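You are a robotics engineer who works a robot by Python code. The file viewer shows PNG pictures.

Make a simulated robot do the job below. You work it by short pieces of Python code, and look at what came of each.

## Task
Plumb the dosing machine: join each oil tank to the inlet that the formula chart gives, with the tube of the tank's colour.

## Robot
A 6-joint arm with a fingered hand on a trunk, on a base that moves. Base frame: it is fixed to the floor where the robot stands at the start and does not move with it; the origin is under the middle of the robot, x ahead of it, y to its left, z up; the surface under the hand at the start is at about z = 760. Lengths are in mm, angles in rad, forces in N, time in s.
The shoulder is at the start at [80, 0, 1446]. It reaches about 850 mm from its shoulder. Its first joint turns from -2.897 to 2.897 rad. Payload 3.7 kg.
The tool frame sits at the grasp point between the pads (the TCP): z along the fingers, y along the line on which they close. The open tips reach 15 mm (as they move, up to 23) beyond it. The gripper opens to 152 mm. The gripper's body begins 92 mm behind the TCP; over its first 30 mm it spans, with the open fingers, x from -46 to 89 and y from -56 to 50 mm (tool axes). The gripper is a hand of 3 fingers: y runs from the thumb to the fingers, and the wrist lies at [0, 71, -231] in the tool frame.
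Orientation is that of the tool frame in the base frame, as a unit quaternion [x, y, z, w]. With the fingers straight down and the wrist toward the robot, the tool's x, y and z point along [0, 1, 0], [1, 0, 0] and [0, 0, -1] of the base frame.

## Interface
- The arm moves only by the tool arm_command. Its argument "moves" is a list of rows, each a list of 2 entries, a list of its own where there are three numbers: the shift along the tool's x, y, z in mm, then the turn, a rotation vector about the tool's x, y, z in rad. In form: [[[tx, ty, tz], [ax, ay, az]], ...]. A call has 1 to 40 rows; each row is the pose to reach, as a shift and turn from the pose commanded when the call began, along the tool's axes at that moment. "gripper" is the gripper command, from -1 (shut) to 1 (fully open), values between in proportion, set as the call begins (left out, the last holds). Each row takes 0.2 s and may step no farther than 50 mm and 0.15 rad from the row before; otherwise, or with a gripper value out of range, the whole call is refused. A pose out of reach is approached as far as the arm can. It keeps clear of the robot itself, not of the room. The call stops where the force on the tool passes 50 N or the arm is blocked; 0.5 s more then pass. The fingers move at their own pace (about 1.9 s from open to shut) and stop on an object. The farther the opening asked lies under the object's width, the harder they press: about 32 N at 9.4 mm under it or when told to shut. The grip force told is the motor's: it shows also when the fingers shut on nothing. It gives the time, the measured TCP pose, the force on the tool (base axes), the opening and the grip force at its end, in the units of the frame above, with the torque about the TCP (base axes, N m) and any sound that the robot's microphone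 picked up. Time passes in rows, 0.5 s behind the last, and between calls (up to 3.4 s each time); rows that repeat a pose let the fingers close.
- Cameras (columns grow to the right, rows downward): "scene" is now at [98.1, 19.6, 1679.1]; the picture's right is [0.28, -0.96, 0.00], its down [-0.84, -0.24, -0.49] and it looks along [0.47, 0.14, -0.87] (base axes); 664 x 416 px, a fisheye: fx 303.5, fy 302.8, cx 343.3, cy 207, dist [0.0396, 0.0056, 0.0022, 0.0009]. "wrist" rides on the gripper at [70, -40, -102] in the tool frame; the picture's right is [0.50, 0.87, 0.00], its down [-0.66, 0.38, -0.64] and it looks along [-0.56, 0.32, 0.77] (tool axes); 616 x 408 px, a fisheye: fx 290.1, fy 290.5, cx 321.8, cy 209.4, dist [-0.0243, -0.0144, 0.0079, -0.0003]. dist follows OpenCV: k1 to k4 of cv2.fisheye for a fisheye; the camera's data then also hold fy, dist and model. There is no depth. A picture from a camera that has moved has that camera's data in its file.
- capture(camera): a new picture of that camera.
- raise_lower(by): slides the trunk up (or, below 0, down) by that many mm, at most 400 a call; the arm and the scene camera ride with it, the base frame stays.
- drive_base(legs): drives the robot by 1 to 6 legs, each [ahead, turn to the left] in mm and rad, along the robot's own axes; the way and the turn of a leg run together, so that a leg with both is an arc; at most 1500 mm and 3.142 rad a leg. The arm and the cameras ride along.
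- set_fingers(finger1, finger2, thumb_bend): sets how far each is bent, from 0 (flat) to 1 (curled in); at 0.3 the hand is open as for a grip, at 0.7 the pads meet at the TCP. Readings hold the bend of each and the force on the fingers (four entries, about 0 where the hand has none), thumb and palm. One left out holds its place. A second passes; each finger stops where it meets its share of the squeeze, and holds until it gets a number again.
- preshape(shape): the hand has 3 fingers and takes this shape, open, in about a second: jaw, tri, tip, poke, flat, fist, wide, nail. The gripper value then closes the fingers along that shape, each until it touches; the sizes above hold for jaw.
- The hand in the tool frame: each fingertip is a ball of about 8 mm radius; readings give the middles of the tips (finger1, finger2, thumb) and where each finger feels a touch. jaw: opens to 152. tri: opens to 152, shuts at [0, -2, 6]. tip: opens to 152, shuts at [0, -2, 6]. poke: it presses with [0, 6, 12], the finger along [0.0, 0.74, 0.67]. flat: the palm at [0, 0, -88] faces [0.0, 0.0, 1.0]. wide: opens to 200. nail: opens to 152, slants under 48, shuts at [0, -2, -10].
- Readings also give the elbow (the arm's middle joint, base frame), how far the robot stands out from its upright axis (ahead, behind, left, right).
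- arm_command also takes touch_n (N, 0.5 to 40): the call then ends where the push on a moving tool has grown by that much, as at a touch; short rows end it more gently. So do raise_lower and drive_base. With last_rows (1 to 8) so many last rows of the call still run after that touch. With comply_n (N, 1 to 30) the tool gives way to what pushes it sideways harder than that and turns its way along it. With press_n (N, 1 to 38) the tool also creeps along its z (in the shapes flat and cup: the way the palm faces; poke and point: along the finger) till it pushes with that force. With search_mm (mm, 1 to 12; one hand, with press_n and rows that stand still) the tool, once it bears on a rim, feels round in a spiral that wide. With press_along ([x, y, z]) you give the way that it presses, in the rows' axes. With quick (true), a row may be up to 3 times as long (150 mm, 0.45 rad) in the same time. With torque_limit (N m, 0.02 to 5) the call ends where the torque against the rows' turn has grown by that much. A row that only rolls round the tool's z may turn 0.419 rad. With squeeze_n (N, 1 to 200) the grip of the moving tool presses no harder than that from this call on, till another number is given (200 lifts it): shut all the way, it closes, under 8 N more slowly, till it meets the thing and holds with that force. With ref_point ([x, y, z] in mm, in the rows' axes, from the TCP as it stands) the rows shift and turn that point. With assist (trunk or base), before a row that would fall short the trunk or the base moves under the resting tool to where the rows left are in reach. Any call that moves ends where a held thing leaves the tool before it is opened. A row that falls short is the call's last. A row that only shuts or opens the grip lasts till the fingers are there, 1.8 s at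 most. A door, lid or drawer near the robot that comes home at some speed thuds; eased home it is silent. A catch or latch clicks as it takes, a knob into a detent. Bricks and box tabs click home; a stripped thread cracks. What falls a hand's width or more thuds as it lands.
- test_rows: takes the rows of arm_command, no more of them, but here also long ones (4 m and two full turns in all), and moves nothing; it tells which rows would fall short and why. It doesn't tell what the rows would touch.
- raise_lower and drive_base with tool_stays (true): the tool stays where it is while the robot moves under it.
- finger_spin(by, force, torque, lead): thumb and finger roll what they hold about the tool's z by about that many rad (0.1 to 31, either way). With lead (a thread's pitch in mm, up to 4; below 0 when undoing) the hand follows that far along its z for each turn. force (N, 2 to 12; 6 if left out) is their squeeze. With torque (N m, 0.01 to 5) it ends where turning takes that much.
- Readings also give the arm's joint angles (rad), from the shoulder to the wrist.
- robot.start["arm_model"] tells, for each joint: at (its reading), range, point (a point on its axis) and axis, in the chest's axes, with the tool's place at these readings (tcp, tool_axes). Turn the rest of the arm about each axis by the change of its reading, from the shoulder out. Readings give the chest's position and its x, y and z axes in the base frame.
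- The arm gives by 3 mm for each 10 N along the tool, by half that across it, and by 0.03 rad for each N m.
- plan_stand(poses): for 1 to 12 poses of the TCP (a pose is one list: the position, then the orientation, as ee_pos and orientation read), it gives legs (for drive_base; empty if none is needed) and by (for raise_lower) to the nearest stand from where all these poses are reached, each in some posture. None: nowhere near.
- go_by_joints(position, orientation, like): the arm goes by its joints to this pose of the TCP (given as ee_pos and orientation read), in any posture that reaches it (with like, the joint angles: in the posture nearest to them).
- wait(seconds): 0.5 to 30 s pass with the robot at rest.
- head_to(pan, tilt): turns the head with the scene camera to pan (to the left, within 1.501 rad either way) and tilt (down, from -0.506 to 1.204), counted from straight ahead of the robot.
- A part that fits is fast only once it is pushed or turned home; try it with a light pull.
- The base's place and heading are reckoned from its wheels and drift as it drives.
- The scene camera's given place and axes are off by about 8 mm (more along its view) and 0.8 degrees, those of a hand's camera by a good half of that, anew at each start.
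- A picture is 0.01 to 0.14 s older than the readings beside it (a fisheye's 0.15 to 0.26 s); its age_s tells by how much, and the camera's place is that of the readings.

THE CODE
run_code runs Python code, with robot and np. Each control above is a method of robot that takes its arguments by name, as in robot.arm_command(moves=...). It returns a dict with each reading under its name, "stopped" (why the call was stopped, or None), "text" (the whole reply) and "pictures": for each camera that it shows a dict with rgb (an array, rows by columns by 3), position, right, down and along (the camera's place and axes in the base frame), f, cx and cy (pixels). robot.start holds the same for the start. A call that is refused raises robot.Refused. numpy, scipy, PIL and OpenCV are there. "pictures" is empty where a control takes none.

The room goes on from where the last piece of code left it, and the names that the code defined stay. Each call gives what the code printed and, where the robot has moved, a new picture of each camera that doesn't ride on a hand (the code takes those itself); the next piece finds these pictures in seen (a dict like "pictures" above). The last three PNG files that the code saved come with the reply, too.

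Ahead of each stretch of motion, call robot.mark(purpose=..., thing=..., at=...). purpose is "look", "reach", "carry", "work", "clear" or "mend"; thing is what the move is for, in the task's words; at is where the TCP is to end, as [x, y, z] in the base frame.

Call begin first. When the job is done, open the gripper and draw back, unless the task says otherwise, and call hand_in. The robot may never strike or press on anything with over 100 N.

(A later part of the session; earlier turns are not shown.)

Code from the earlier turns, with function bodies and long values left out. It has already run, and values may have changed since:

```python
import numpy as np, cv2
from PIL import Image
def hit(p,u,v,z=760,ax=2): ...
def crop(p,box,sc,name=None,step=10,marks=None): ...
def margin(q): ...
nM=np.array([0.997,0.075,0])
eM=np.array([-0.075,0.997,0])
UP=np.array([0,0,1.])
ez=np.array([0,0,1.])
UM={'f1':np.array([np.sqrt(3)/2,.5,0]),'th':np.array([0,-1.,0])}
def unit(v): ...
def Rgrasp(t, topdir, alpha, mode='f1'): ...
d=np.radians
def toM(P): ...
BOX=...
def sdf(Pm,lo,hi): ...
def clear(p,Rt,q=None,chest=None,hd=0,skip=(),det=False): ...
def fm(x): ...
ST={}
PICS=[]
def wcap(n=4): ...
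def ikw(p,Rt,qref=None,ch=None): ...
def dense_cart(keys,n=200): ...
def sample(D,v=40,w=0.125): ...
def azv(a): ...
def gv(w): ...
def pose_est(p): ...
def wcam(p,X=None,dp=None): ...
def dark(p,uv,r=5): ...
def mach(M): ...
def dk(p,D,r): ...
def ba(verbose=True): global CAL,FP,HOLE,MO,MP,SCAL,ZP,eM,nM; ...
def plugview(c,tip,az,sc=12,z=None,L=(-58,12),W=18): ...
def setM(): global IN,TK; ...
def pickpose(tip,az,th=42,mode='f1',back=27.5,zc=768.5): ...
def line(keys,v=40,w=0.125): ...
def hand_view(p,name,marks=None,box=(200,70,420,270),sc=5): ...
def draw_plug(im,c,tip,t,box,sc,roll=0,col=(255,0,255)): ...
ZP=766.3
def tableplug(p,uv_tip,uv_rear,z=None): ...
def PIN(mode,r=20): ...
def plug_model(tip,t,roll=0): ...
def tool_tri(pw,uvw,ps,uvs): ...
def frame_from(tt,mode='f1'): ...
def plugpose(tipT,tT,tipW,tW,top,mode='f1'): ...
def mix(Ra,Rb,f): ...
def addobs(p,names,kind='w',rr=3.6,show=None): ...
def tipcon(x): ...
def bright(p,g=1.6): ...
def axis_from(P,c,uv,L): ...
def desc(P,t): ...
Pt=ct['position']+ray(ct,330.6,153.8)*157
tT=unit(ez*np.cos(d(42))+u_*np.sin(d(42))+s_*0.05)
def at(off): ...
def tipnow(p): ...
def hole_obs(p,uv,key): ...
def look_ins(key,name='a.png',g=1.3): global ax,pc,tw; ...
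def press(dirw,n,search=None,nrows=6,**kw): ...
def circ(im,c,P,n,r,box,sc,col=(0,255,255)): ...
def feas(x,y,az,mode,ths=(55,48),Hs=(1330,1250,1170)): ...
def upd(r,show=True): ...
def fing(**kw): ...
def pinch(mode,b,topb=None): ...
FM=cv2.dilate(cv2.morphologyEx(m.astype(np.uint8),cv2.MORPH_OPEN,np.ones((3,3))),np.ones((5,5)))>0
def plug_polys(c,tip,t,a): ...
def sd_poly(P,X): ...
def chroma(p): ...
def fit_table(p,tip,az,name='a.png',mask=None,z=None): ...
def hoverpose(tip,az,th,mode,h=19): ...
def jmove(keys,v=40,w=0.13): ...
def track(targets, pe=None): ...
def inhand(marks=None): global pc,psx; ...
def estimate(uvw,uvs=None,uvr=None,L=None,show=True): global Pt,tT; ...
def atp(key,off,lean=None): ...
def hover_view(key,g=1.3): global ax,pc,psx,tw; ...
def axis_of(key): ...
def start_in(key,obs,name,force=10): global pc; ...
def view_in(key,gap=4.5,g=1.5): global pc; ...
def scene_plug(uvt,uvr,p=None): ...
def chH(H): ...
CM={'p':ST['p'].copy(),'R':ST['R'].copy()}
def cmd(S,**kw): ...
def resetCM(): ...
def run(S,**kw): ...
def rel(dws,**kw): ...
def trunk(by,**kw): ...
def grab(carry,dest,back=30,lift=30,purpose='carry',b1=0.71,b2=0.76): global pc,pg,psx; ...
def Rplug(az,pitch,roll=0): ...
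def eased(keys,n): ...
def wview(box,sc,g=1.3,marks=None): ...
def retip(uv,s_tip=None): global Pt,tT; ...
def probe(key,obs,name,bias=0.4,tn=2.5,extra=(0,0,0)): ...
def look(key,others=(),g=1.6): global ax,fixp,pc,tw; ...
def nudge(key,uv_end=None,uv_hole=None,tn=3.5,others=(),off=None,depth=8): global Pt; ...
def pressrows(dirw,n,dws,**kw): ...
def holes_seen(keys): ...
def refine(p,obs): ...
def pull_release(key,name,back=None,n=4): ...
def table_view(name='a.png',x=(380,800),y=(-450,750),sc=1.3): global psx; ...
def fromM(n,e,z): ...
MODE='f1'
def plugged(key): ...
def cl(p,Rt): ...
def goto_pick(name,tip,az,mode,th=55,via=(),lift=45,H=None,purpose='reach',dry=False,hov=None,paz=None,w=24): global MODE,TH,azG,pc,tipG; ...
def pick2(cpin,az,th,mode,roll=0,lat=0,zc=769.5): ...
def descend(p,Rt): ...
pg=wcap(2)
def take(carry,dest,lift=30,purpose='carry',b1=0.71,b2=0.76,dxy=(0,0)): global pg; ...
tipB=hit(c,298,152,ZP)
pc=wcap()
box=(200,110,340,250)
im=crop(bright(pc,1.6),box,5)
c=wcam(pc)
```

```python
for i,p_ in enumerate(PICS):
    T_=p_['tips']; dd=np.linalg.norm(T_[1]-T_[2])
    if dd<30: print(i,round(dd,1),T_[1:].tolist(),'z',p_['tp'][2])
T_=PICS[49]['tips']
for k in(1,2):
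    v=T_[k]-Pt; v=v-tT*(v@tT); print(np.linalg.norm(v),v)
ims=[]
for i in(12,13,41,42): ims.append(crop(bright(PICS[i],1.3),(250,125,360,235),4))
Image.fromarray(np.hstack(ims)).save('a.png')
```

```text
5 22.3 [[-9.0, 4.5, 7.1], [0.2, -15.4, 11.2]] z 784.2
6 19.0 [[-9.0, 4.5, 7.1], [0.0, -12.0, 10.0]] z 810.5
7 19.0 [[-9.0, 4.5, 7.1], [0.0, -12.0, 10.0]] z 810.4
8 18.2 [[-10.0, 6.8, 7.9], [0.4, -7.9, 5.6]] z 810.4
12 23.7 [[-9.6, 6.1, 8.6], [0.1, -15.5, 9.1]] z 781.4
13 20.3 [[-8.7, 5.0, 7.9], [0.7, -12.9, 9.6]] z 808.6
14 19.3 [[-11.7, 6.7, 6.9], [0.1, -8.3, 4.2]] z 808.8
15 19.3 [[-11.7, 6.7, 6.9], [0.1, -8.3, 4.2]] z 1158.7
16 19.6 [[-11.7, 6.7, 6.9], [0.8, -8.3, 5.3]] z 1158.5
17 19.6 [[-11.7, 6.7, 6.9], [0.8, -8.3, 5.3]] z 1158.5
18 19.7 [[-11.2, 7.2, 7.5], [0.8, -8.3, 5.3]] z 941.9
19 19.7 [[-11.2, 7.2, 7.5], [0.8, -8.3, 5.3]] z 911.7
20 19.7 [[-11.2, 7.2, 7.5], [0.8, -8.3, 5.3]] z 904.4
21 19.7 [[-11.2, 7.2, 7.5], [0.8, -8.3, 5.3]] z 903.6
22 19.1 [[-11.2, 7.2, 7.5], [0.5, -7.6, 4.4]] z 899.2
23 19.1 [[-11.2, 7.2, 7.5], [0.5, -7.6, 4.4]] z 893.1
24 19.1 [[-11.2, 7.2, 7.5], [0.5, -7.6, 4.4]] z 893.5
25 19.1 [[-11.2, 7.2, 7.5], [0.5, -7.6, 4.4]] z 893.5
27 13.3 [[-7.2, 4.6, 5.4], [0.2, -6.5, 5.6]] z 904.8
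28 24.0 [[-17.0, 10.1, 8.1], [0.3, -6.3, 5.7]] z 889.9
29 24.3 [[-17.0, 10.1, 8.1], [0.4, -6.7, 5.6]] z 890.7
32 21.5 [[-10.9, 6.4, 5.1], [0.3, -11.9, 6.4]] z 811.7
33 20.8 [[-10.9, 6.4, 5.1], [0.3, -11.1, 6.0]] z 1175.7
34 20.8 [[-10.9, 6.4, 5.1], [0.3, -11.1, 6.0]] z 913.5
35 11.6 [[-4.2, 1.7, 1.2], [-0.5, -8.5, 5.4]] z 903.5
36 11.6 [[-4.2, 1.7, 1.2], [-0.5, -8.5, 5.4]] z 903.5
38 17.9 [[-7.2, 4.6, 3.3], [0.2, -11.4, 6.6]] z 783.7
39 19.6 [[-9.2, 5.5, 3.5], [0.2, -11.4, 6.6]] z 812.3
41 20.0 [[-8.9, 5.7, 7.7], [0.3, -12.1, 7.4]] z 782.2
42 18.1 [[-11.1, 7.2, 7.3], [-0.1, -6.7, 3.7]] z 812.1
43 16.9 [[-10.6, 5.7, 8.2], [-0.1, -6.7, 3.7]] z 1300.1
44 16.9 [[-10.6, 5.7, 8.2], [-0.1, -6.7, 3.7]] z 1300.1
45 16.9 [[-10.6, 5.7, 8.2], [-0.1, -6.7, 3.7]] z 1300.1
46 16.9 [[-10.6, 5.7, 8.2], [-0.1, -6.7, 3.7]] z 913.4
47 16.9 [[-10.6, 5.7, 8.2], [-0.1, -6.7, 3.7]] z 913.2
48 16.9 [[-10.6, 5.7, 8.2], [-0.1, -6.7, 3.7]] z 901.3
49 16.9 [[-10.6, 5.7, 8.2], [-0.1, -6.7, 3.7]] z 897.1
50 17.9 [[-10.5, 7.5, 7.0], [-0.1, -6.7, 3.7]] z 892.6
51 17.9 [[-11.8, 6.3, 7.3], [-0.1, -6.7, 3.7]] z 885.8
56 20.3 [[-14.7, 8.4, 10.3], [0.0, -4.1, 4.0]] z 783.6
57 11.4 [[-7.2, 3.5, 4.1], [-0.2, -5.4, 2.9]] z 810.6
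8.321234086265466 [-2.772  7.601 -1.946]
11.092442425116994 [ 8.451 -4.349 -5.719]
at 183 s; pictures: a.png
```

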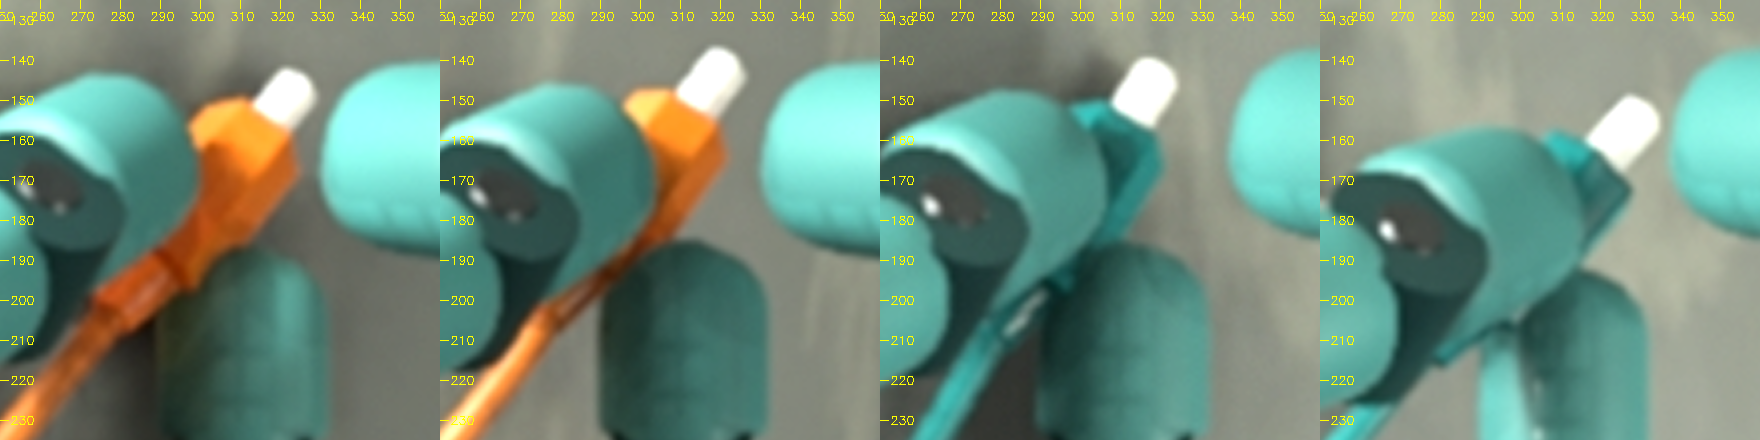

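```python
def thumbclr(p,Rt):
    Cc=np.array([[0,-44,z] for z in np.arange(-88,-40,2.)])@Rt.T+p; return round(float((sdf(toM(Cc),*BOX['wood'])-10).min()),1)
print('at touch',thumbclr(*pose_est(PICS[54])),'second',thumbclr(*pose_est(PICS[55])))
c=wcam(PICS[57]); print(hit(c,246,176,ZP+3),hit(c,285,151,ZP+3))
azB=-84.5; cpin=tipB-azv(azB)*29; print(cpin)
for th in(52,48,45,42,39):
    print(th,[(az,thumbclr(*pick2(cpin,az,th,'f1',0,-1,770)),round(float(margin(ikw(*pick2(cpin,az,th,'f1',0,-1,770),ST['q']))),2)) for az in(-82,-79,-76,-73)])
```

```text
at touch 1.6 second 3.5
[634.596 289.676 769.454] [635.55  262.321 769.454]
[627.577 282.375 766.454]
52 [(-82, -7.1, 0.04), (-79, -3.3, 0.1), (-76, 0.4, 0.16), (-73, 4.0, 0.21)]
48 [(-82, -7.1, 0.07), (-79, -3.3, 0.13), (-76, 0.4, 0.19), (-73, 3.9, 0.25)]
45 [(-82, -7.1, 0.1), (-79, -3.3, 0.15), (-76, 0.4, 0.21), (-73, 3.9, 0.27)]
42 [(-82, -5.9, 0.12), (-79, -3.2, 0.17), (-76, 0.4, 0.23), (-73, 3.9, 0.29)]
39 [(-82, -1.7, 0.14), (-79, -1.0, 0.19), (-76, 1.2, 0.25), (-73, 4.1, 0.31)]
at 183 s; pictures: none, as the robot has not moved
```

```python
ims=[]
for p_ in(PICS[57],pc):
    box=(170,120,330,260); im=crop(bright(p_,1.7),box,5); c=wcam(p_)
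    for PP in plug_polys(c,tipB,azv(-87),np.cross(UP,azv(-87))): cv2.polylines(im,[((PP-box[:2])*5).round().astype(np.int32)],True,(255,0,255),1)
    ims.append(im)
Image.fromarray(np.hstack(ims)).save('a.png')
azB=-87
for back in(27,25):
  cpin=tipB-azv(azB)*back
  for th in(45,42,39,37):
    print(back,th,[(az,thumbclr(*pick2(cpin,az,th,'f1',0,-1,770))) for az in(-85,-82,-79,-76)])
```

```text
27 45 [(-85, -7.3), (-82, -8.1), (-79, -4.3), (-76, -0.5)]
27 42 [(-85, -3.8), (-82, -5.2), (-79, -3.6), (-76, -0.4)]
27 39 [(-85, 0.9), (-82, -0.5), (-79, -0.4), (-76, 1.2)]
27 37 [(-85, 4.2), (-82, 2.8), (-79, 2.3), (-76, 3.1)]
25 45 [(-85, -5.3), (-82, -6.6), (-79, -4.0), (-76, -0.1)]
25 42 [(-85, -1.9), (-82, -3.4), (-79, -2.6), (-76, 0.2)]
25 39 [(-85, 2.7), (-82, 1.2), (-79, 1.0), (-76, 2.4)]
25 37 [(-85, 5.9), (-82, 4.4), (-79, 3.9), (-76, 4.5)]
at 183 s; pictures: a.png
```

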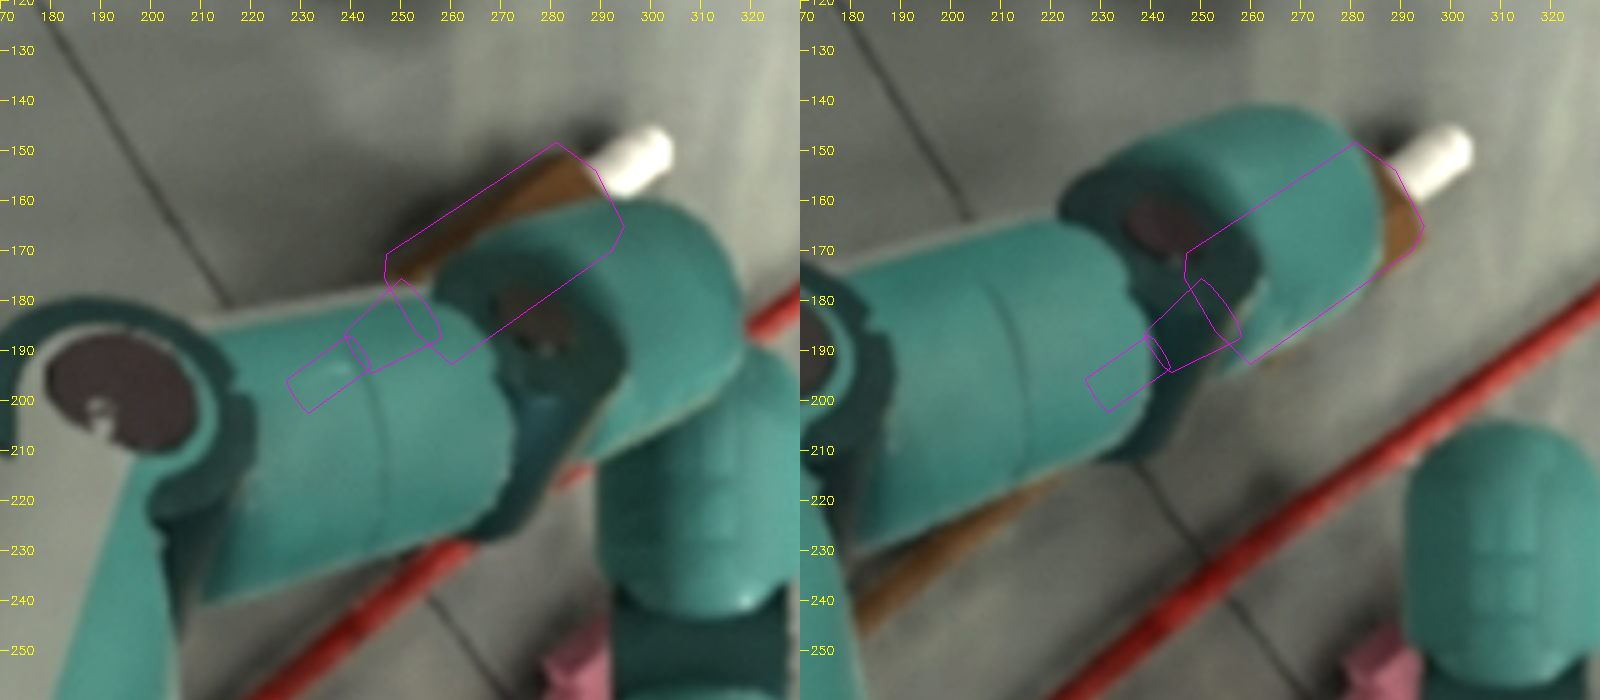

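```python
azB=-86; cpin=tipB-azv(azB)*26.5
pp,Rp=pick2(cpin,-85,38.5,'f1',0,-0.8,770.4); print(thumbclr(pp,Rp),margin(ikw(pp,Rp,ST['q'])))
t0,Ra=pose_est(pc); CM['p']=0.5*(CM['p']+t0)
T=[(t0+(pp+[0,0,9]-t0)*k,mix(Ra,Rp,min(1,k*1.3))) for k in(.3,.6,.85,1)]+[(pp+[0,0,z],Rp) for z in(5,2.5,1,0.3,0)]
print([thumbclr(*x) for x in T])
r=cmd(T,touch_n=2)
def tipsW():
    global pg
    pg=wcap(2); t0,Ra=pose_est(pg); W=pg['tips']@Ra.T+t0; i=[1,2] if MODE=='f1' else [0,1]
    print('tipsW',W[i].round(1).tolist(),'dist',round(np.linalg.norm(W[i[0]]-W[i[1]]),1)); return W[i]
W=tipsW(); Image.fromarray(crop(bright(pg,1.6),(230,120,380,250),5)).save('a.png')
```

```text
2.4 0.08981664441113413
[12.7, 10.5, 9.4, 7.9, 5.5, 3.9, 2.9, 2.5, 2.4]
p[628.5, 274.8, 783.1] F[-0.7, 0.0, 1.9] ff[0.0, 0.1, 1.9] STOP in row 9: the force on the tool changed by as much as was aske
tipsW [[609.7, 279.0, 770.3], [648.4, 281.6, 771.6]] dist 38.9
at 185 s; pictures: scene, a.png
```

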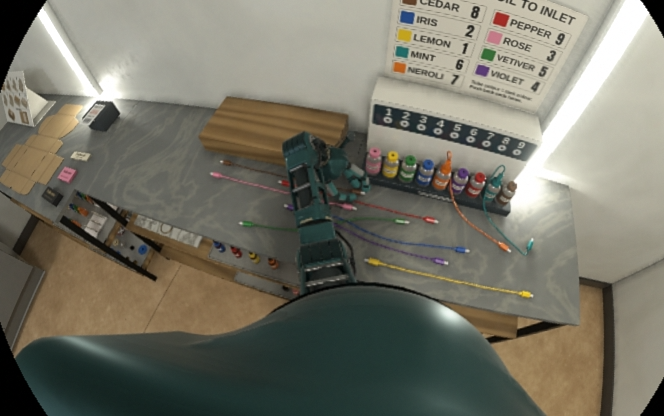

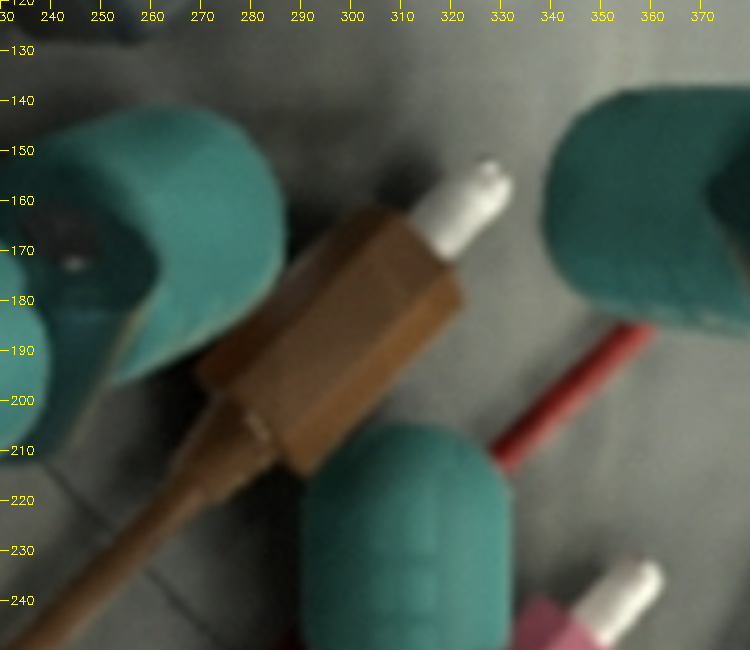

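```python
print(ST['r'].get('touch'),ST['r']['torque'])
r=cmd([(CM['p']+[0,0,0.9],CM['R'])])
pinch('f1',0.67); W=tipsW(); print(ST['r'].get('touch'))
Image.fromarray(crop(bright(pg,1.6),(230,120,380,250),5)).save('a.png')
```

```text
[None, None, [-4.8, -23.5, 15.6]] [0.04, 0.0, 0.0]
p[628.7, 277.1, 783.0] F[-0.9, -0.4, 0.7] ff[0.0, 0.0, 0.0]
p[628.9, 276.9, 783.2] F[-0.5, 0.1, 0.3] ff[0.0, 0.1, 0.2]
tipsW [[616.4, 278.1, 772.6], [641.8, 280.0, 773.6]] dist 25.4
None
at 187 s; pictures: scene, a.png
```

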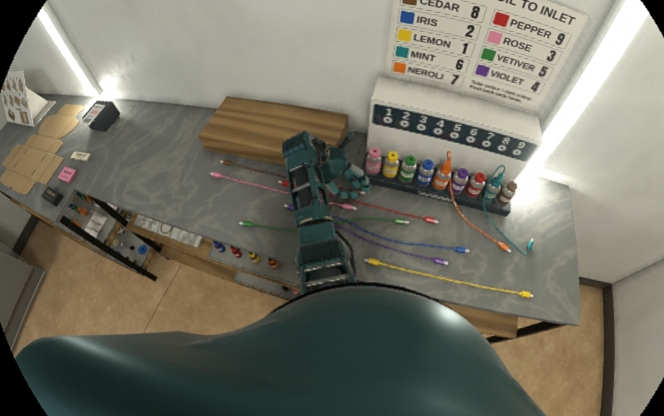

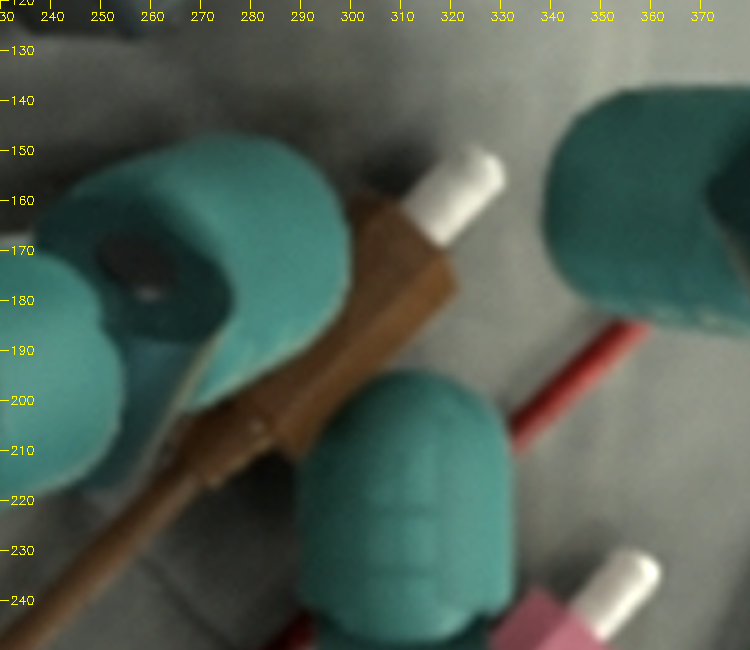

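```python
def touches():
    tt=ST['r'].get('touch')
    if not tt: print('no touch'); return
    u=UM[MODE]; s=np.cross(ez,u)
    for k in range(3):
        if tt[k] is not None:
            o=np.array(tt[k])-ST['tips'][k]; print(k,'touch u,s,z',np.round([o@u,o@s,o[2]],1),'|',round(np.linalg.norm(o),1),'world',(ST['R']@o).round(1))
resetCM()
r=rel([[0,0,-z] for z in(0.6,1.2,1.8,2.4)],touch_n=1.0); touches(); W=tipsW()
```

```text
p[627.5, 276.3, 781.4] F[-0.3, -0.3, 0.1] ff[0.0, 0.7, 0.7] STOP in row 4: the force on the tool changed by as much as was aske
1 touch u,s,z [-1.8 -4.9  2. ] | 5.6 world [ 4.9  0.6 -2.6]
2 touch u,s,z [-2.4  5.8  3.2] | 7.0 world [-5.7 -0.6 -4.1]
tipsW [[616.7, 277.0, 772.9], [639.1, 279.7, 773.7]] dist 22.6
at 189 s; pictures: scene
```

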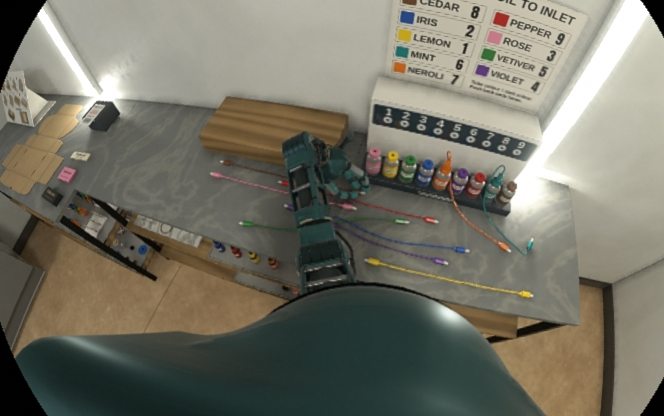

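```python
pinch('f1',0.71); touches(); W=tipsW()
robot.mark(purpose='carry',thing='brown tube to the brown tank',at=(HOLE['brown']+[0,0,25]).round().tolist())
r=rel([[0,-6*k*k,30*k] for k in(.12,.33,.6,.85,1)]); touches()
if not r['stopped']:
    pinch('f1',0.76); touches(); print(ST['tips'].tolist())
inhand()
```

```text
p[627.9, 276.5, 784.4] F[0.1, 1.6, 5.1] ff[0.0, 7.2, 10.4]
1 touch u,s,z [-2.  -5.5  1.6] | 6.1 world [ 5.5  1.1 -2.5]
2 touch u,s,z [-0.8  4.6  3.2] | 5.7 world [-4.5 -1.8 -3. ]
tipsW [[619.5, 274.2, 773.9], [638.3, 279.3, 776.1]] dist 19.6
p[628.2, 270.2, 807.1] F[-0.2, -0.3, 0.5] ff[0.0, 0.0, 0.0] STOP in row 5: the held thing left the tool; the commanded pose is 
no touch
at 192 s; pictures: scene, a.png
```

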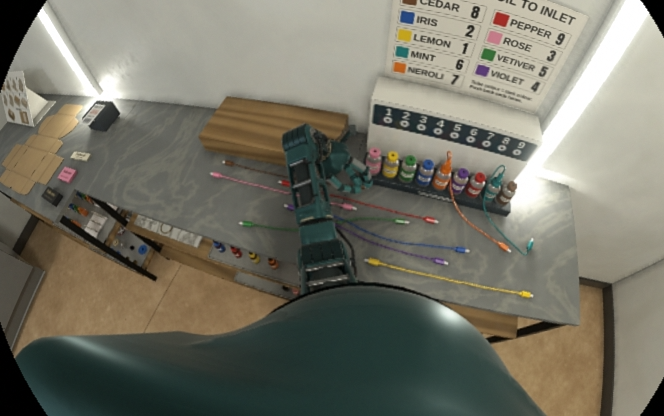

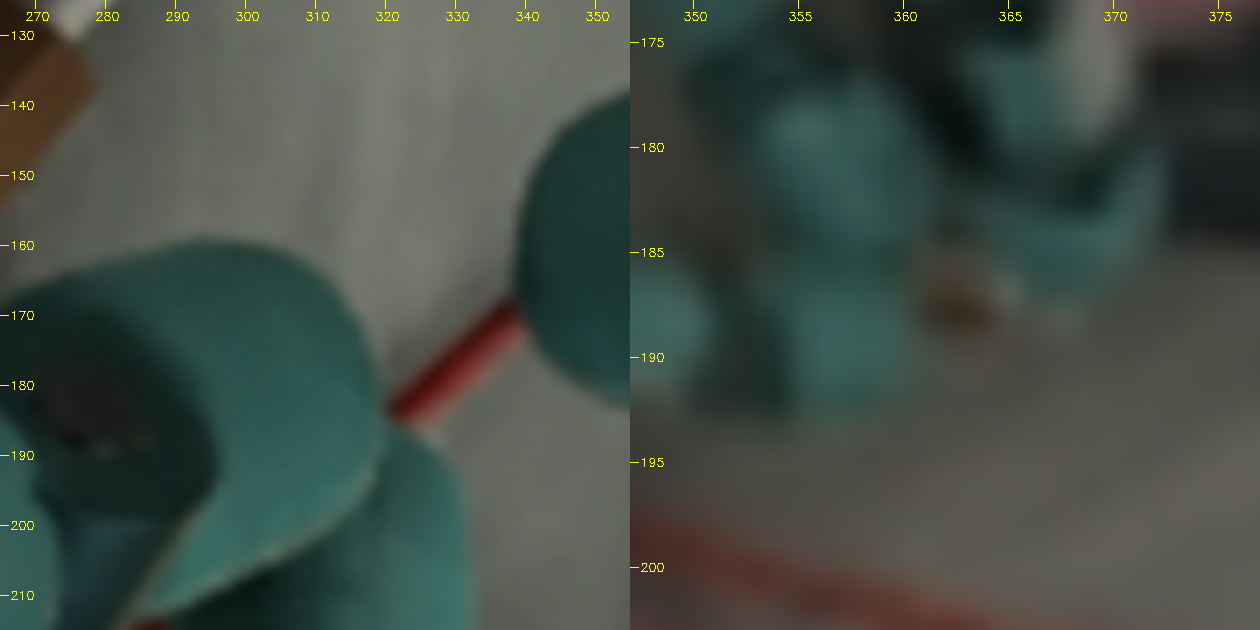

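```python
Image.fromarray(bright(pc,1.6)['rgb']).save('b.png')
c=wcam(pc); box=(190,90,330,220); im=crop(bright(pc,1.7),box,5); Image.fromarray(im).save('a.png')
print(ST['tips'])
for i in(41,12,38): print(i,PICS[i]['tips'])
```

```text
[[20.8 12.3  6.6]
 [-7.5  4.4  8. ]
 [-0.1 -3.6  4. ]]
41 [[ 21.3  11.5   6.9]
 [ -8.9   5.7   7.7]
 [  0.3 -12.1   7.4]]
12 [[ 16.9  10.4   6.7]
 [ -9.6   6.1   8.6]
 [  0.1 -15.5   9.1]]
38 [[ 21.2  12.    6.8]
 [ -7.2   4.6   3.3]
 [  0.2 -11.4   6.6]]
at 192 s; pictures: b.png, a.png
```

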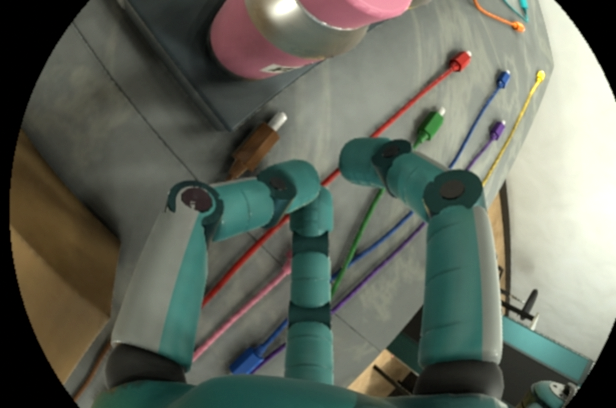

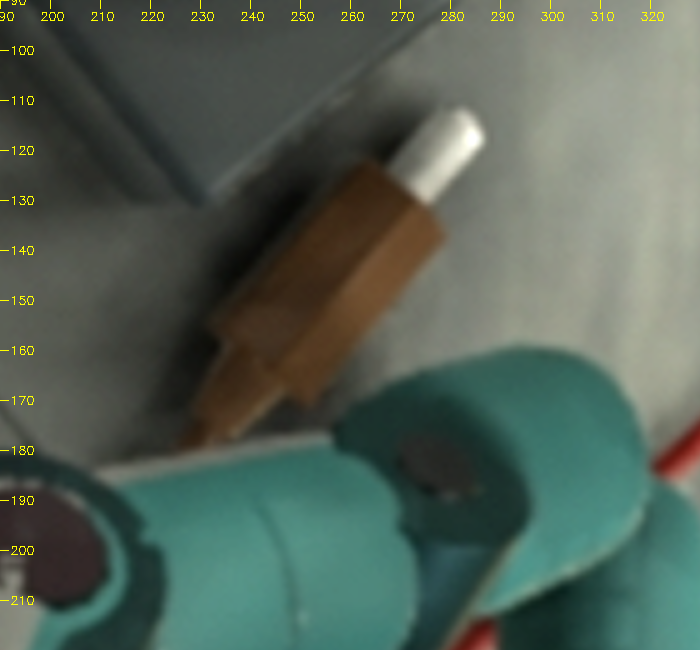

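```python
ims=[]
for i in(5,6,8,12,13,14,38,39,41,42,56,len(PICS)-2):
    im=crop(bright(PICS[i],1.3),(260,125,350,225),3.9); cv2.putText(im,str(i),(150,380),0,1,(255,0,255),2); ims.append(im)
Image.fromarray(np.vstack([np.hstack(ims[:4]),np.hstack(ims[4:8]),np.hstack(ims[8:])])).save('a.png')
```

```text
at 192 s; pictures: a.png
```

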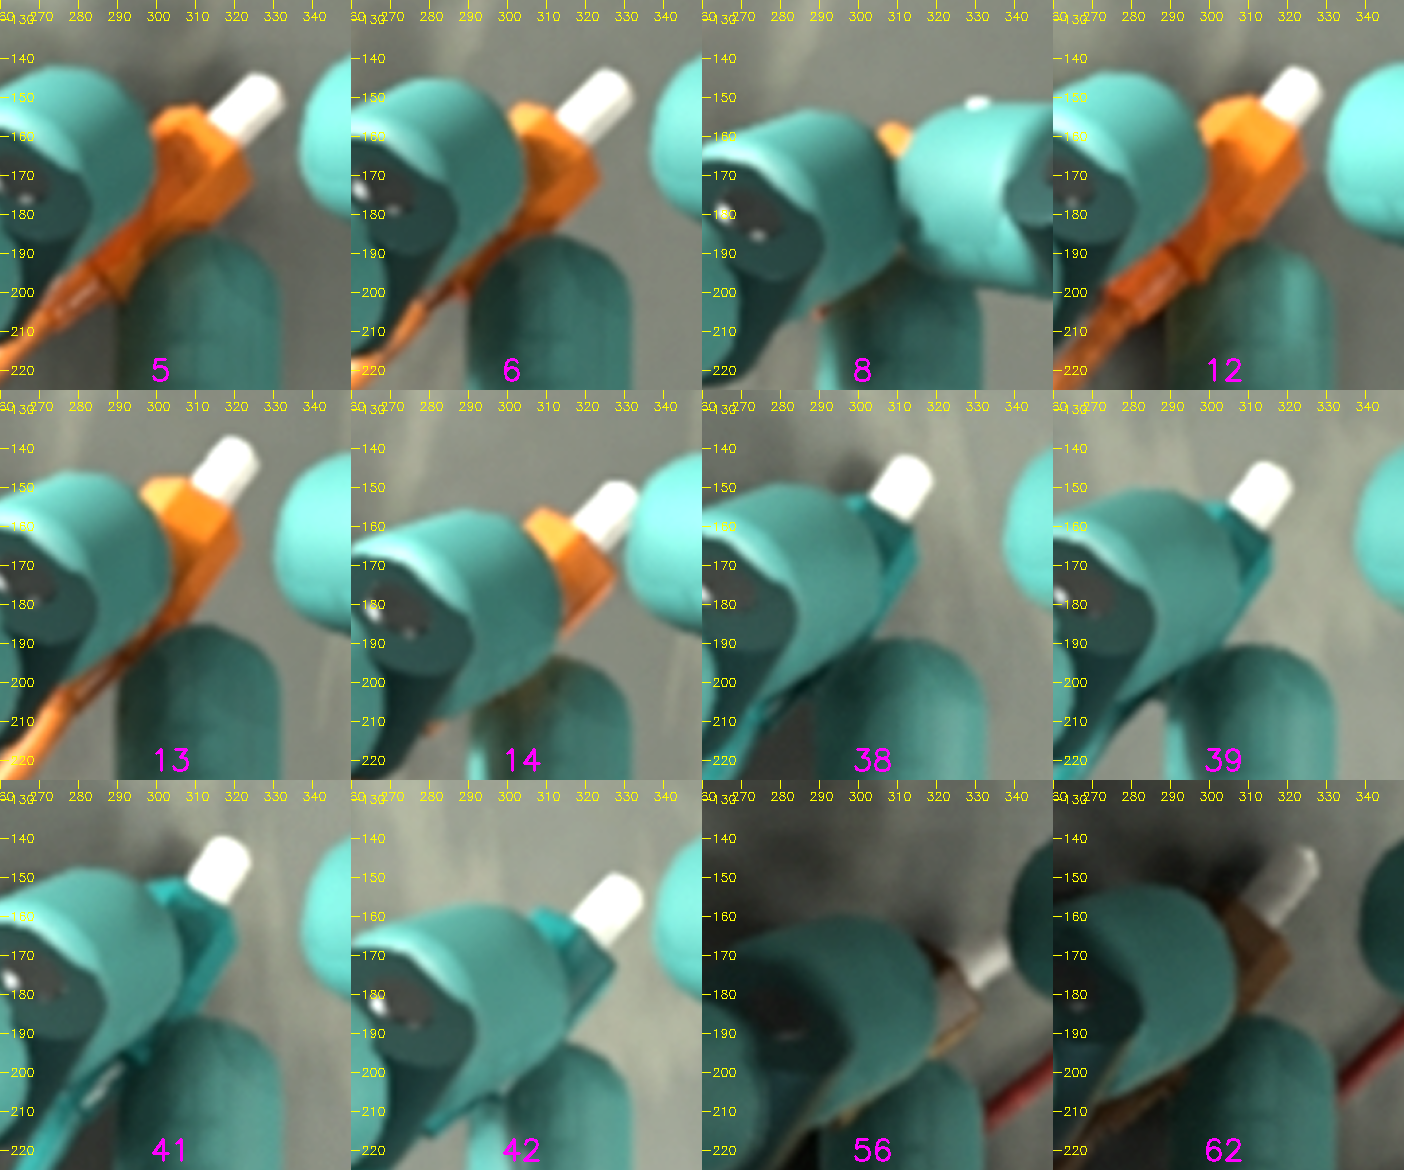

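```python
for i,uvt,uvr in[(5,(324.5,152),(271,208)),(12,(320.5,150),(275,208)),(38,(311.5,150),(273,209)),(41,(316,148),(278,210)),(62,(319.5,151),(270,213))]:
    p_=PICS[i]; c=wcam(p_); A=hit(c,*uvt,ZP); B=hit(c,*uvr,ZP); t=unit(A-B); t0,Ra=pose_est(p_); W=p_['tips']@Ra.T+t0
    print(i,'len',round(np.linalg.norm(A-B),1),[np.round([(A-w)@t,(w-A)@np.cross(UP,t),w[2]-ZP],1).tolist() for w in W[1:]])
tipB,azB=fit_table(pc,hit(wcam(pc),280,119,ZP),-75)
print(toM(tipB),toM(tipB-azv(azB)*30))
```

```text
5 len 40.8 [[26.3, -8.4, 8.5], [24.9, 13.4, 4.1]]
12 len 42.3 [[27.9, -10.9, 5.8], [29.2, 12.6, 3.7]]
38 len 39.4 [[29.2, -8.8, 12.0], [26.0, 8.5, 8.9]]
41 len 40.5 [[28.4, -9.4, 7.3], [27.0, 10.6, 6.8]]
62 len 40.3 [[23.0, -9.8, 7.4], [23.6, 9.6, 9.6]]
plug [653.1 249.9 766.5] az -78.1 moved [-0.7  0. ]
[-47.234 193.431 766.454] [-50.894 223.207 766.454]
at 192 s; pictures: a.png
```

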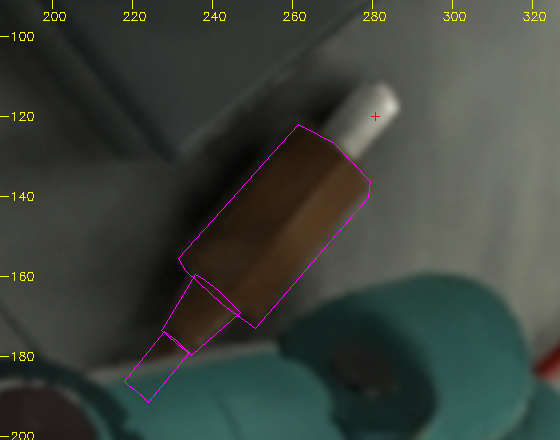

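```python
cA=tipB-azv(azB)*41; print(toM(cA))
for th in(18,22,26,30,34):
    for az in(-84,-78,-70):
        pp,Rp=pick2(cA,az,th,'f1',0,0,772); q=ikw(pp,Rp,ST['q']); print(th,az,thumbclr(pp,Rp),cl(pp,Rp),round(margin(q),2))
for e_,n_ in[(200,-75),(190,-75),(190,-80),(180,-80)]:
    for az in(-85,-75):
        pp,Rp=pick2(fromM(n_,e_,0),az,56,'f1',0,0,770.5); q=ikw(pp,Rp,ST['q']); print(fromM(n_,e_,0).round(),az,thumbclr(pp,Rp),cl(pp,Rp),round(margin(q),2))
c=wcam(pc); print([toM(hit(c,*x,762.5)).round() for x in[(452,70),(380,133),(330,178),(205,300)]])
```

```text
[-52.236 234.125 766.454]
18 -84 25.8 {'caps': (10.3, 39), 'plate': (13.1, 10), 'tanks': (22.5, 2)} 0.18
18 -78 22.3 {'plate': (15.0, 10), 'caps': (15.1, 39), 'tanks': (18.8, 2)} 0.29
18 -70 18.2 {'tanks': (13.8, 2), 'plate': (17.6, 10), 'wood': (19.1, 13)} 0.45
22 -84 20.4 {'plate': (14.1, 10), 'caps': (16.4, 39), 'wood': (21.2, 23)} 0.16
22 -78 17.0 {'plate': (16.1, 10), 'wood': (18.3, 14), 'tanks': (19.3, 2)} 0.28
22 -70 13.1 {'tanks': (15.0, 2), 'wood': (15.1, 14), 'plate': (18.8, 10)} 0.44
26 -84 14.7 {'plate': (15.1, 10), 'wood': (15.3, 14), 'tanks': (22.7, 2)} 0.15
26 -78 11.5 {'wood': (12.4, 14), 'plate': (17.2, 10), 'tanks': (19.9, 2)} 0.27
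26 -70 7.9 {'wood': (9.4, 14), 'tanks': (16.2, 2), 'plate': (19.9, 10)} 0.42
30 -84 8.9 {'wood': (9.4, 14), 'plate': (16.0, 10), 'tanks': (22.8, 2)} 0.13
30 -78 5.8 {'wood': (6.4, 14), 'plate': (18.2, 10), 'tanks': (20.5, 2)} 0.25
30 -70 2.4 {'wood': (3.6, 14), 'tanks': (17.6, 2), 'plate': (21.1, 10)} 0.4
34 -84 2.9 {'wood': (3.6, 14), 'plate': (17.0, 10), 'table': (23.3, 5)} 0.11
34 -78 -0.0 {'wood': (0.5, 14), 'plate': (19.3, 10), 'tanks': (21.7, 2)} 0.23
34 -70 -3.1 {'wood': (-2.2, 14), 'tanks': (19.5, 2), 'plate': (22.1, 10)} 0.39
[625. 254.   0.] -85 9.1 {'wood': (0.1, 36), 'plate': (12.5, 11), 'table': (14.5, 5)} 0.02
[625. 254.   0.] -75 12.9 {'wood': (13.5, 25), 'table': (14.5, 5), 'plate': (20.2, 11)} 0.21
[626. 244.   0.] -85 19.0 {'wood': (0.1, 36), 'plate': (6.0, 12), 'table': (14.5, 5)} 0.04
[626. 244.   0.] -75 19.9 {'table': (14.5, 5), 'plate': (16.2, 12), 'wood': (17.9, 24)} 0.23
[621. 244.   0.] -85 20.0 {'wood': (4.0, 36), 'plate': (9.6, 12), 'table': (14.5, 5)} 0.05
[621. 244.   0.] -75 23.2 {'table': (14.5, 5), 'plate': (20.0, 12), 'wood': (22.2, 24)} 0.23
[622. 234.   0.] -85 29.7 {'wood': (5.3, 36), 'plate': (5.7, 12), 'table': (14.5, 5)} 0.07
[622. 234.   0.] -75 30.9 {'table': (14.5, 5), 'plate': (15.4, 12), 'wood': (23.4, 36)} 0.26
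[array([-108.,   20.,  762.]), array([-102.,  135.,  762.]), array([-99., 187., 762.]), array([-97., 299., 762.])]
at 192 s; pictures: none, as the robot has not moved
```

```python
cA=tipB-azv(azB)*39
pp,Rp=pick2(cA,-78,25,'f1',0,0,772.2)
robot.mark(purpose='mend',thing='brown tube',at=pp.round().tolist())
t0,Ra=pose_est(pc); CM['p']=0.5*(CM['p']+t0)
T=[(t0+(pp+[0,0,14]-t0)*k,mix(Ra,Rp,min(1,k*1.15))) for k in(.25,.55,.85,1)]+[(pp+[0,0,z],Rp) for z in(8,4,1.5,0.3,0)]
print([thumbclr(*x) for x in T],[round(clear(*x)) for x in T])
r=cmd(T,touch_n=1.5,gripper=gv(17)); touches(); W=tipsW()
Image.fromarray(crop(bright(pg,1.6),(230,100,380,250),5)).save('a.png')
```

```text
[22.2, 22.2, 22.3, 20.6, 18.1, 16.4, 15.4, 14.9, 14.7] [23, 23, 22, 20, 19, 17, 16, 15, 15]
p[646.8, 281.6, 781.4] F[-0.6, -0.1, -0.1] ff[0.1, 0.1, 0.0]
no touch
tipsW [[631.3, 284.0, 773.3], [659.0, 289.6, 773.1]] dist 28.3
at 194 s; pictures: scene, a.png
```

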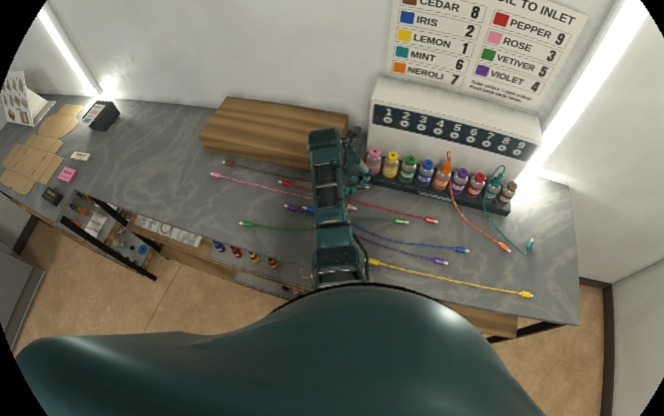

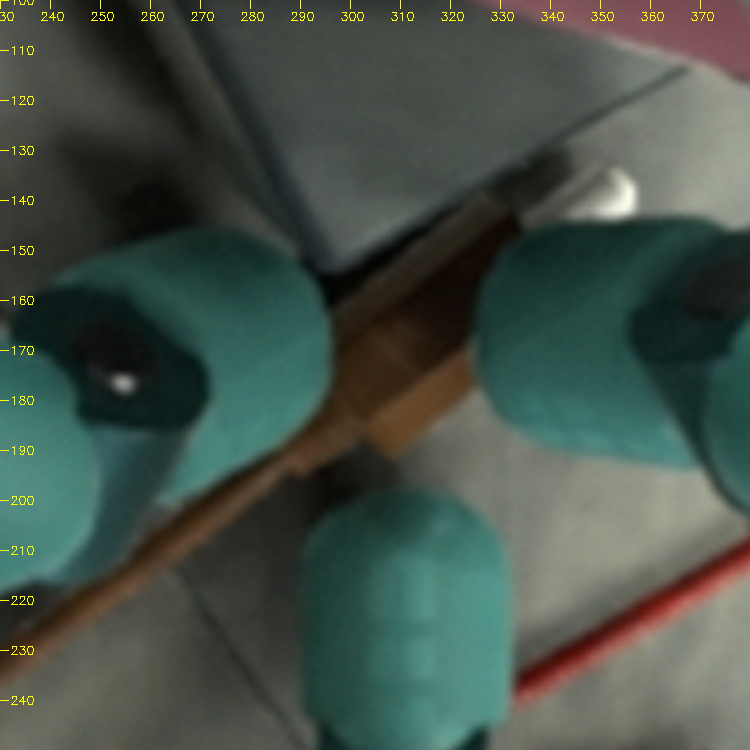

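```python
rel([[0,0,-1.2]],touch_n=1.2)
pinch('f1',0.735,0.62); touches(); W=tipsW()
Image.fromarray(crop(bright(pg,1.6),(230,100,380,250),5)).save('a.png')
for az in(-70,-60,-50,-40):
    pp,Rp=pick2(fromM(-72,200,0),az,56,'f1',0,0,770.5); q=ikw(pp,Rp,ST['q']); print(az,cl(pp,Rp),round(margin(q),2),q)
```

```text
p[645.9, 280.8, 781.2] F[-0.3, 0.5, 0.0] ff[0.8, 0.0, 0.0]
p[645.7, 280.8, 781.1] F[0.7, -0.3, -0.1] ff[0.1, 0.1, 0.0]
no touch
tipsW [[639.4, 280.8, 774.9], [651.4, 283.3, 775.2]] dist 12.2
-70 {'table': (14.5, 5), 'wood': (16.2, 25), 'plate': (21.5, 11)} 0.3 [-0.579  0.409  0.     1.258 -0.687 -1.234  2.699]
-60 {'table': (14.5, 5), 'plate': (27.4, 10), 'wood': (29.3, 39)} 0.5 [-0.568  0.306  0.     1.42  -0.593 -1.172  2.504]
-50 {'table': (14.5, 5), 'wood': (32.0, 39), 'plate': (32.5, 10)} 0.71 [-0.542  0.215  0.     1.554 -0.468 -1.108  2.292]
-40 {'table': (14.5, 5), 'plate': (37.7, 10), 'wood': (40.0, 39)} 0.9 [-0.496  0.134  0.     1.663 -0.309 -1.052  2.054]
at 196 s; pictures: scene, a.png
```

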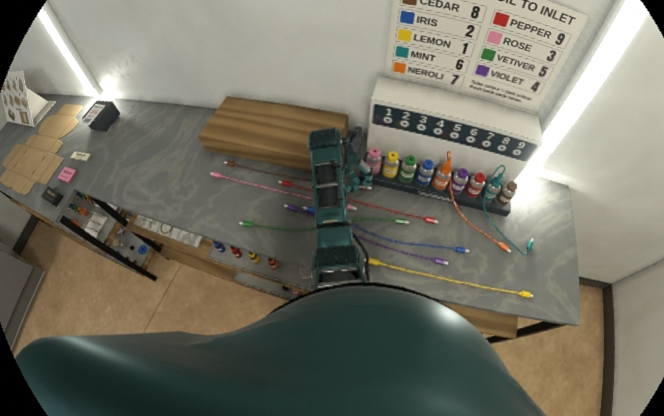

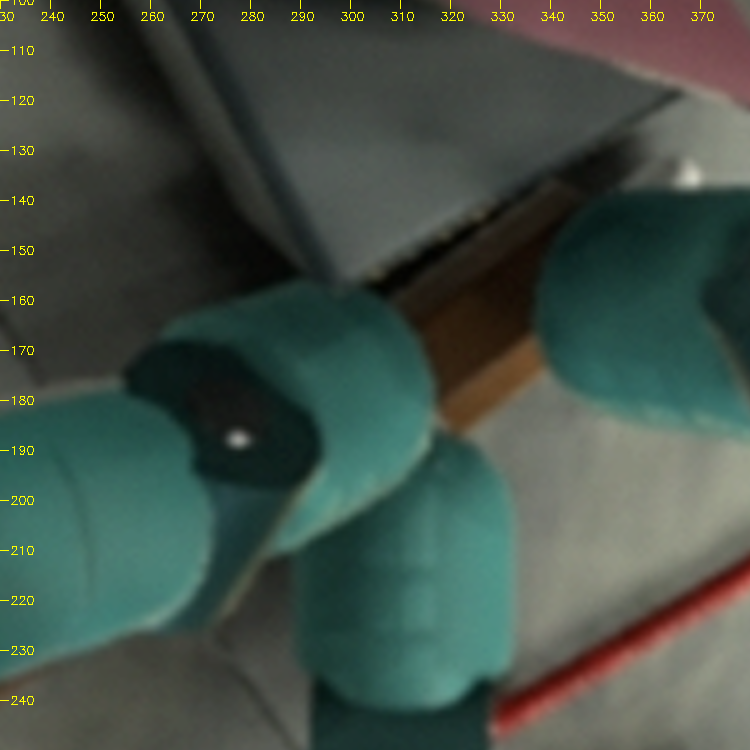

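```python
resetCM(); cA=W.mean(0); cB=cA-nM*23-eM*20; piv=PIN('f1',7)
def at_piv(c_,az,th):
    Rt=Rgrasp(azv(az),UP,d(90-th),'f1'); return np.array(c_)-Rt@piv,Rt
print(at_piv(cA,-78,25)[0]-ST['p'])
T=[at_piv(np.r_[(cA+(cB-cA)*k)[:2],773.6],-78+10*k,25+9*k) for k in(0,.12,.32,.55,.78,.93,1)]
print([thumbclr(*x) for x in T],[round(clear(*x)) for x in T])
r=cmd(T,touch_n=4); touches()
pinch('f1',0.63); pc=wcap(); W=tipsW()
Image.fromarray(bright(pc,1.6)['rgb']).save('b.png')
```

```text
[-0.229  0.83   1.336]
[14.4, 14.4, 14.4, 15.4, 19.1, 22.8, 24.8] [15, 14, 15, 17, 21, 21, 21]
p[623.8, 261.9, 781.6] F[0.4, 0.5, 0.9] ff[0.0, 0.0, 0.0]
no touch
p[623.6, 261.5, 781.1] F[-0.1, -1.0, 1.0] ff[0.0, 0.0, 0.2]
tipsW [[606.3, 260.3, 771.3], [638.2, 273.1, 772.4]] dist 34.4
at 199 s; pictures: scene, b.png
```

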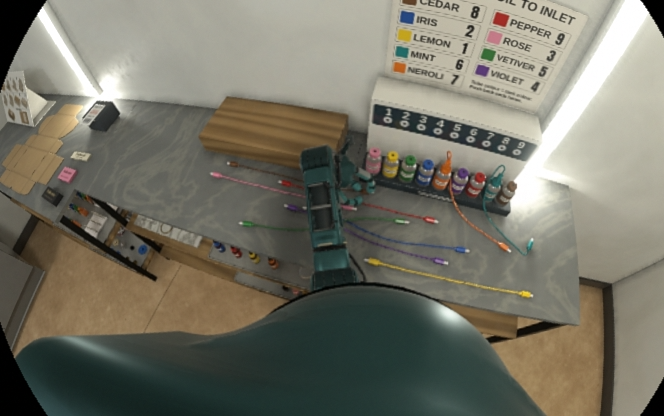

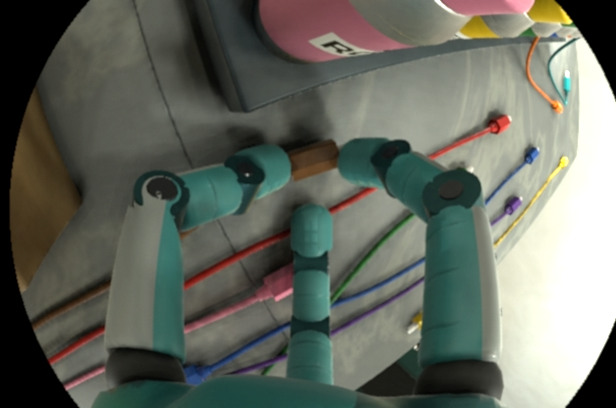

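```python
c=wcam(pc); A=hit(c,338,154,ZP); B=hit(c,292,164,ZP); az0=np.degrees(np.arctan2((A-B)[1],(A-B)[0])); print(A,B,az0)
box=(250,115,390,225); im=crop(bright(pc,1.8),box,7)
tip0=A+azv(az0)*8.7
for PP in plug_polys(c,tip0,azv(az0),np.cross(UP,azv(az0))): cv2.polylines(im,[((PP-box[:2])*7).round().astype(np.int32)],True,(255,0,255),1)
Image.fromarray(im).save('a.png'); print(toM(tip0),toM(tip0-30*azv(az0)))
```

```text
[632.348 235.316 766.454] [635.766 261.079 766.454] -97.55804970633731
[-71.018 172.153 766.454] [-64.553 201.448 766.454]
at 199 s; pictures: a.png
```

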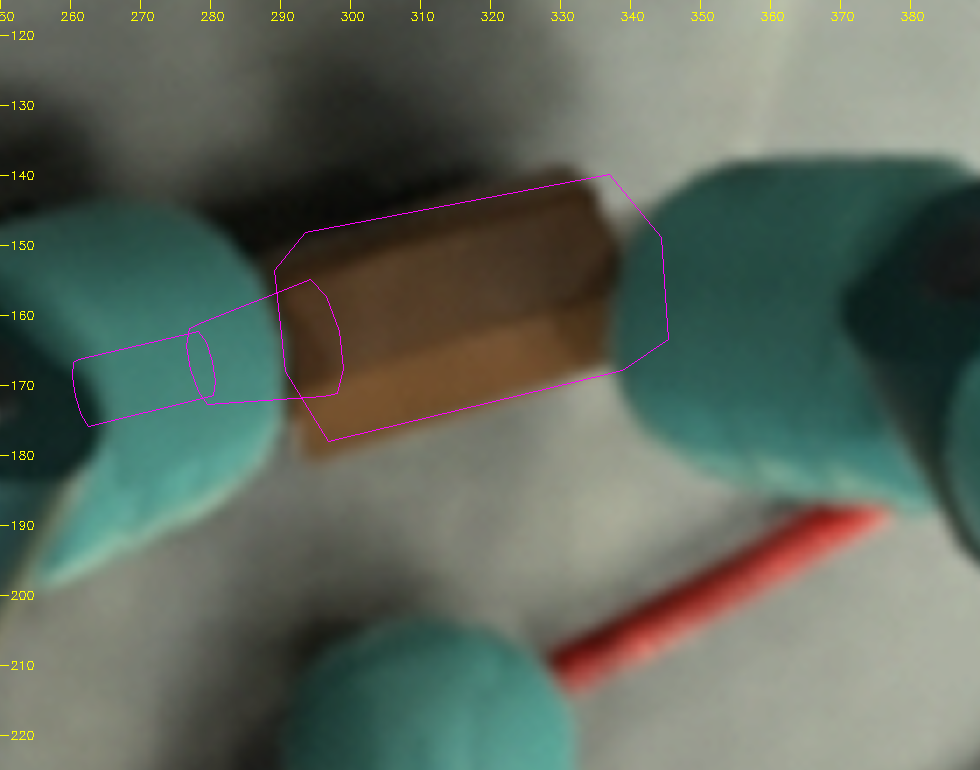

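```python
tipB,azB=fit_table(pc,tip0-azv(-96)*2.5,-96,mask=FM|np.roll(FM,4,1))
th_pt=tipB-azv(azB)*30+np.cross(UP,azv(azB))*17.5   # thumb ball beside the rear of the body
azH=-72; cH=th_pt-np.cross(UP,azv(azH))*18.3
pp,Rp=pick2(cH,azH,56,'f1',0,0,771.2); print(toM(cH),cl(pp,Rp),thumbclr(pp,Rp),(ST['tips']@Rp.T+pp).round(1).tolist())
```

```text
plug [632.7 229.  766.5] az -93.5 moved [ 1.2 -0.2]
[-65.468 197.303 766.454] {'wood': (10.2, 24), 'plate': (13.0, 11), 'table': (15.2, 5)} 10.4 [[639.1, 234.8, 799.6], [617.5, 247.5, 771.9], [650.1, 258.5, 772.9]]
at 199 s; pictures: a.png
```

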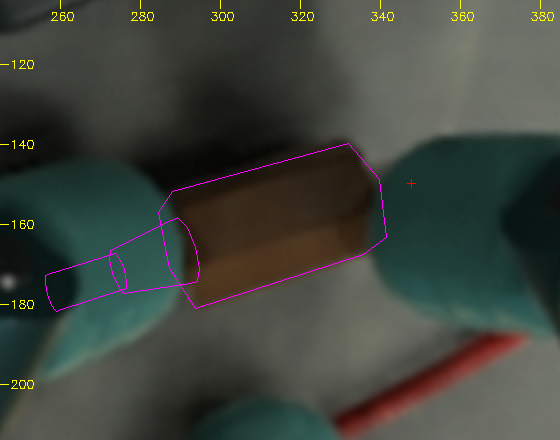

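```python
t0,Ra=pose_est(pc); CM['p']=0.5*(CM['p']+t0)
lf=np.cross(UP,azv(azH))
T=sample(dense_cart([(t0,Ra),(t0+[0,0,13],mix(Ra,Rp,.25)),(pp+[0,0,13],Rp),(pp+[0,0,0.5],Rp)]),v=9,w=0.1)+[(pp-lf*k,Rp) for k in(1,4,7.5,10,11)]
print(len(T),[round(clear(*x)) for x in T])
r=cmd(T,touch_n=2.5); touches(); pc=wcap(); W=tipsW()
tipB,azB=fit_table(pc,tipB,-80)
```

```text
13 [25, 24, 21, 19, 16, 11, 10, 10, 11, 14, 15, 15, 15]
p[624.0, 248.3, 783.2] F[0.3, 0.5, 1.1] ff[0.0, 1.2, 0.1]
1 touch u,s,z [-18.7  26.8 -31.9] | 45.7 world [-36.9  26.7   2.5]
tipsW [[604.0, 243.7, 769.5], [641.4, 254.8, 770.5]] dist 39.0
plug [625.3 229.1 766.5] az -92.7 moved [-7.4  0.1]
at 202 s; pictures: scene, a.png
```

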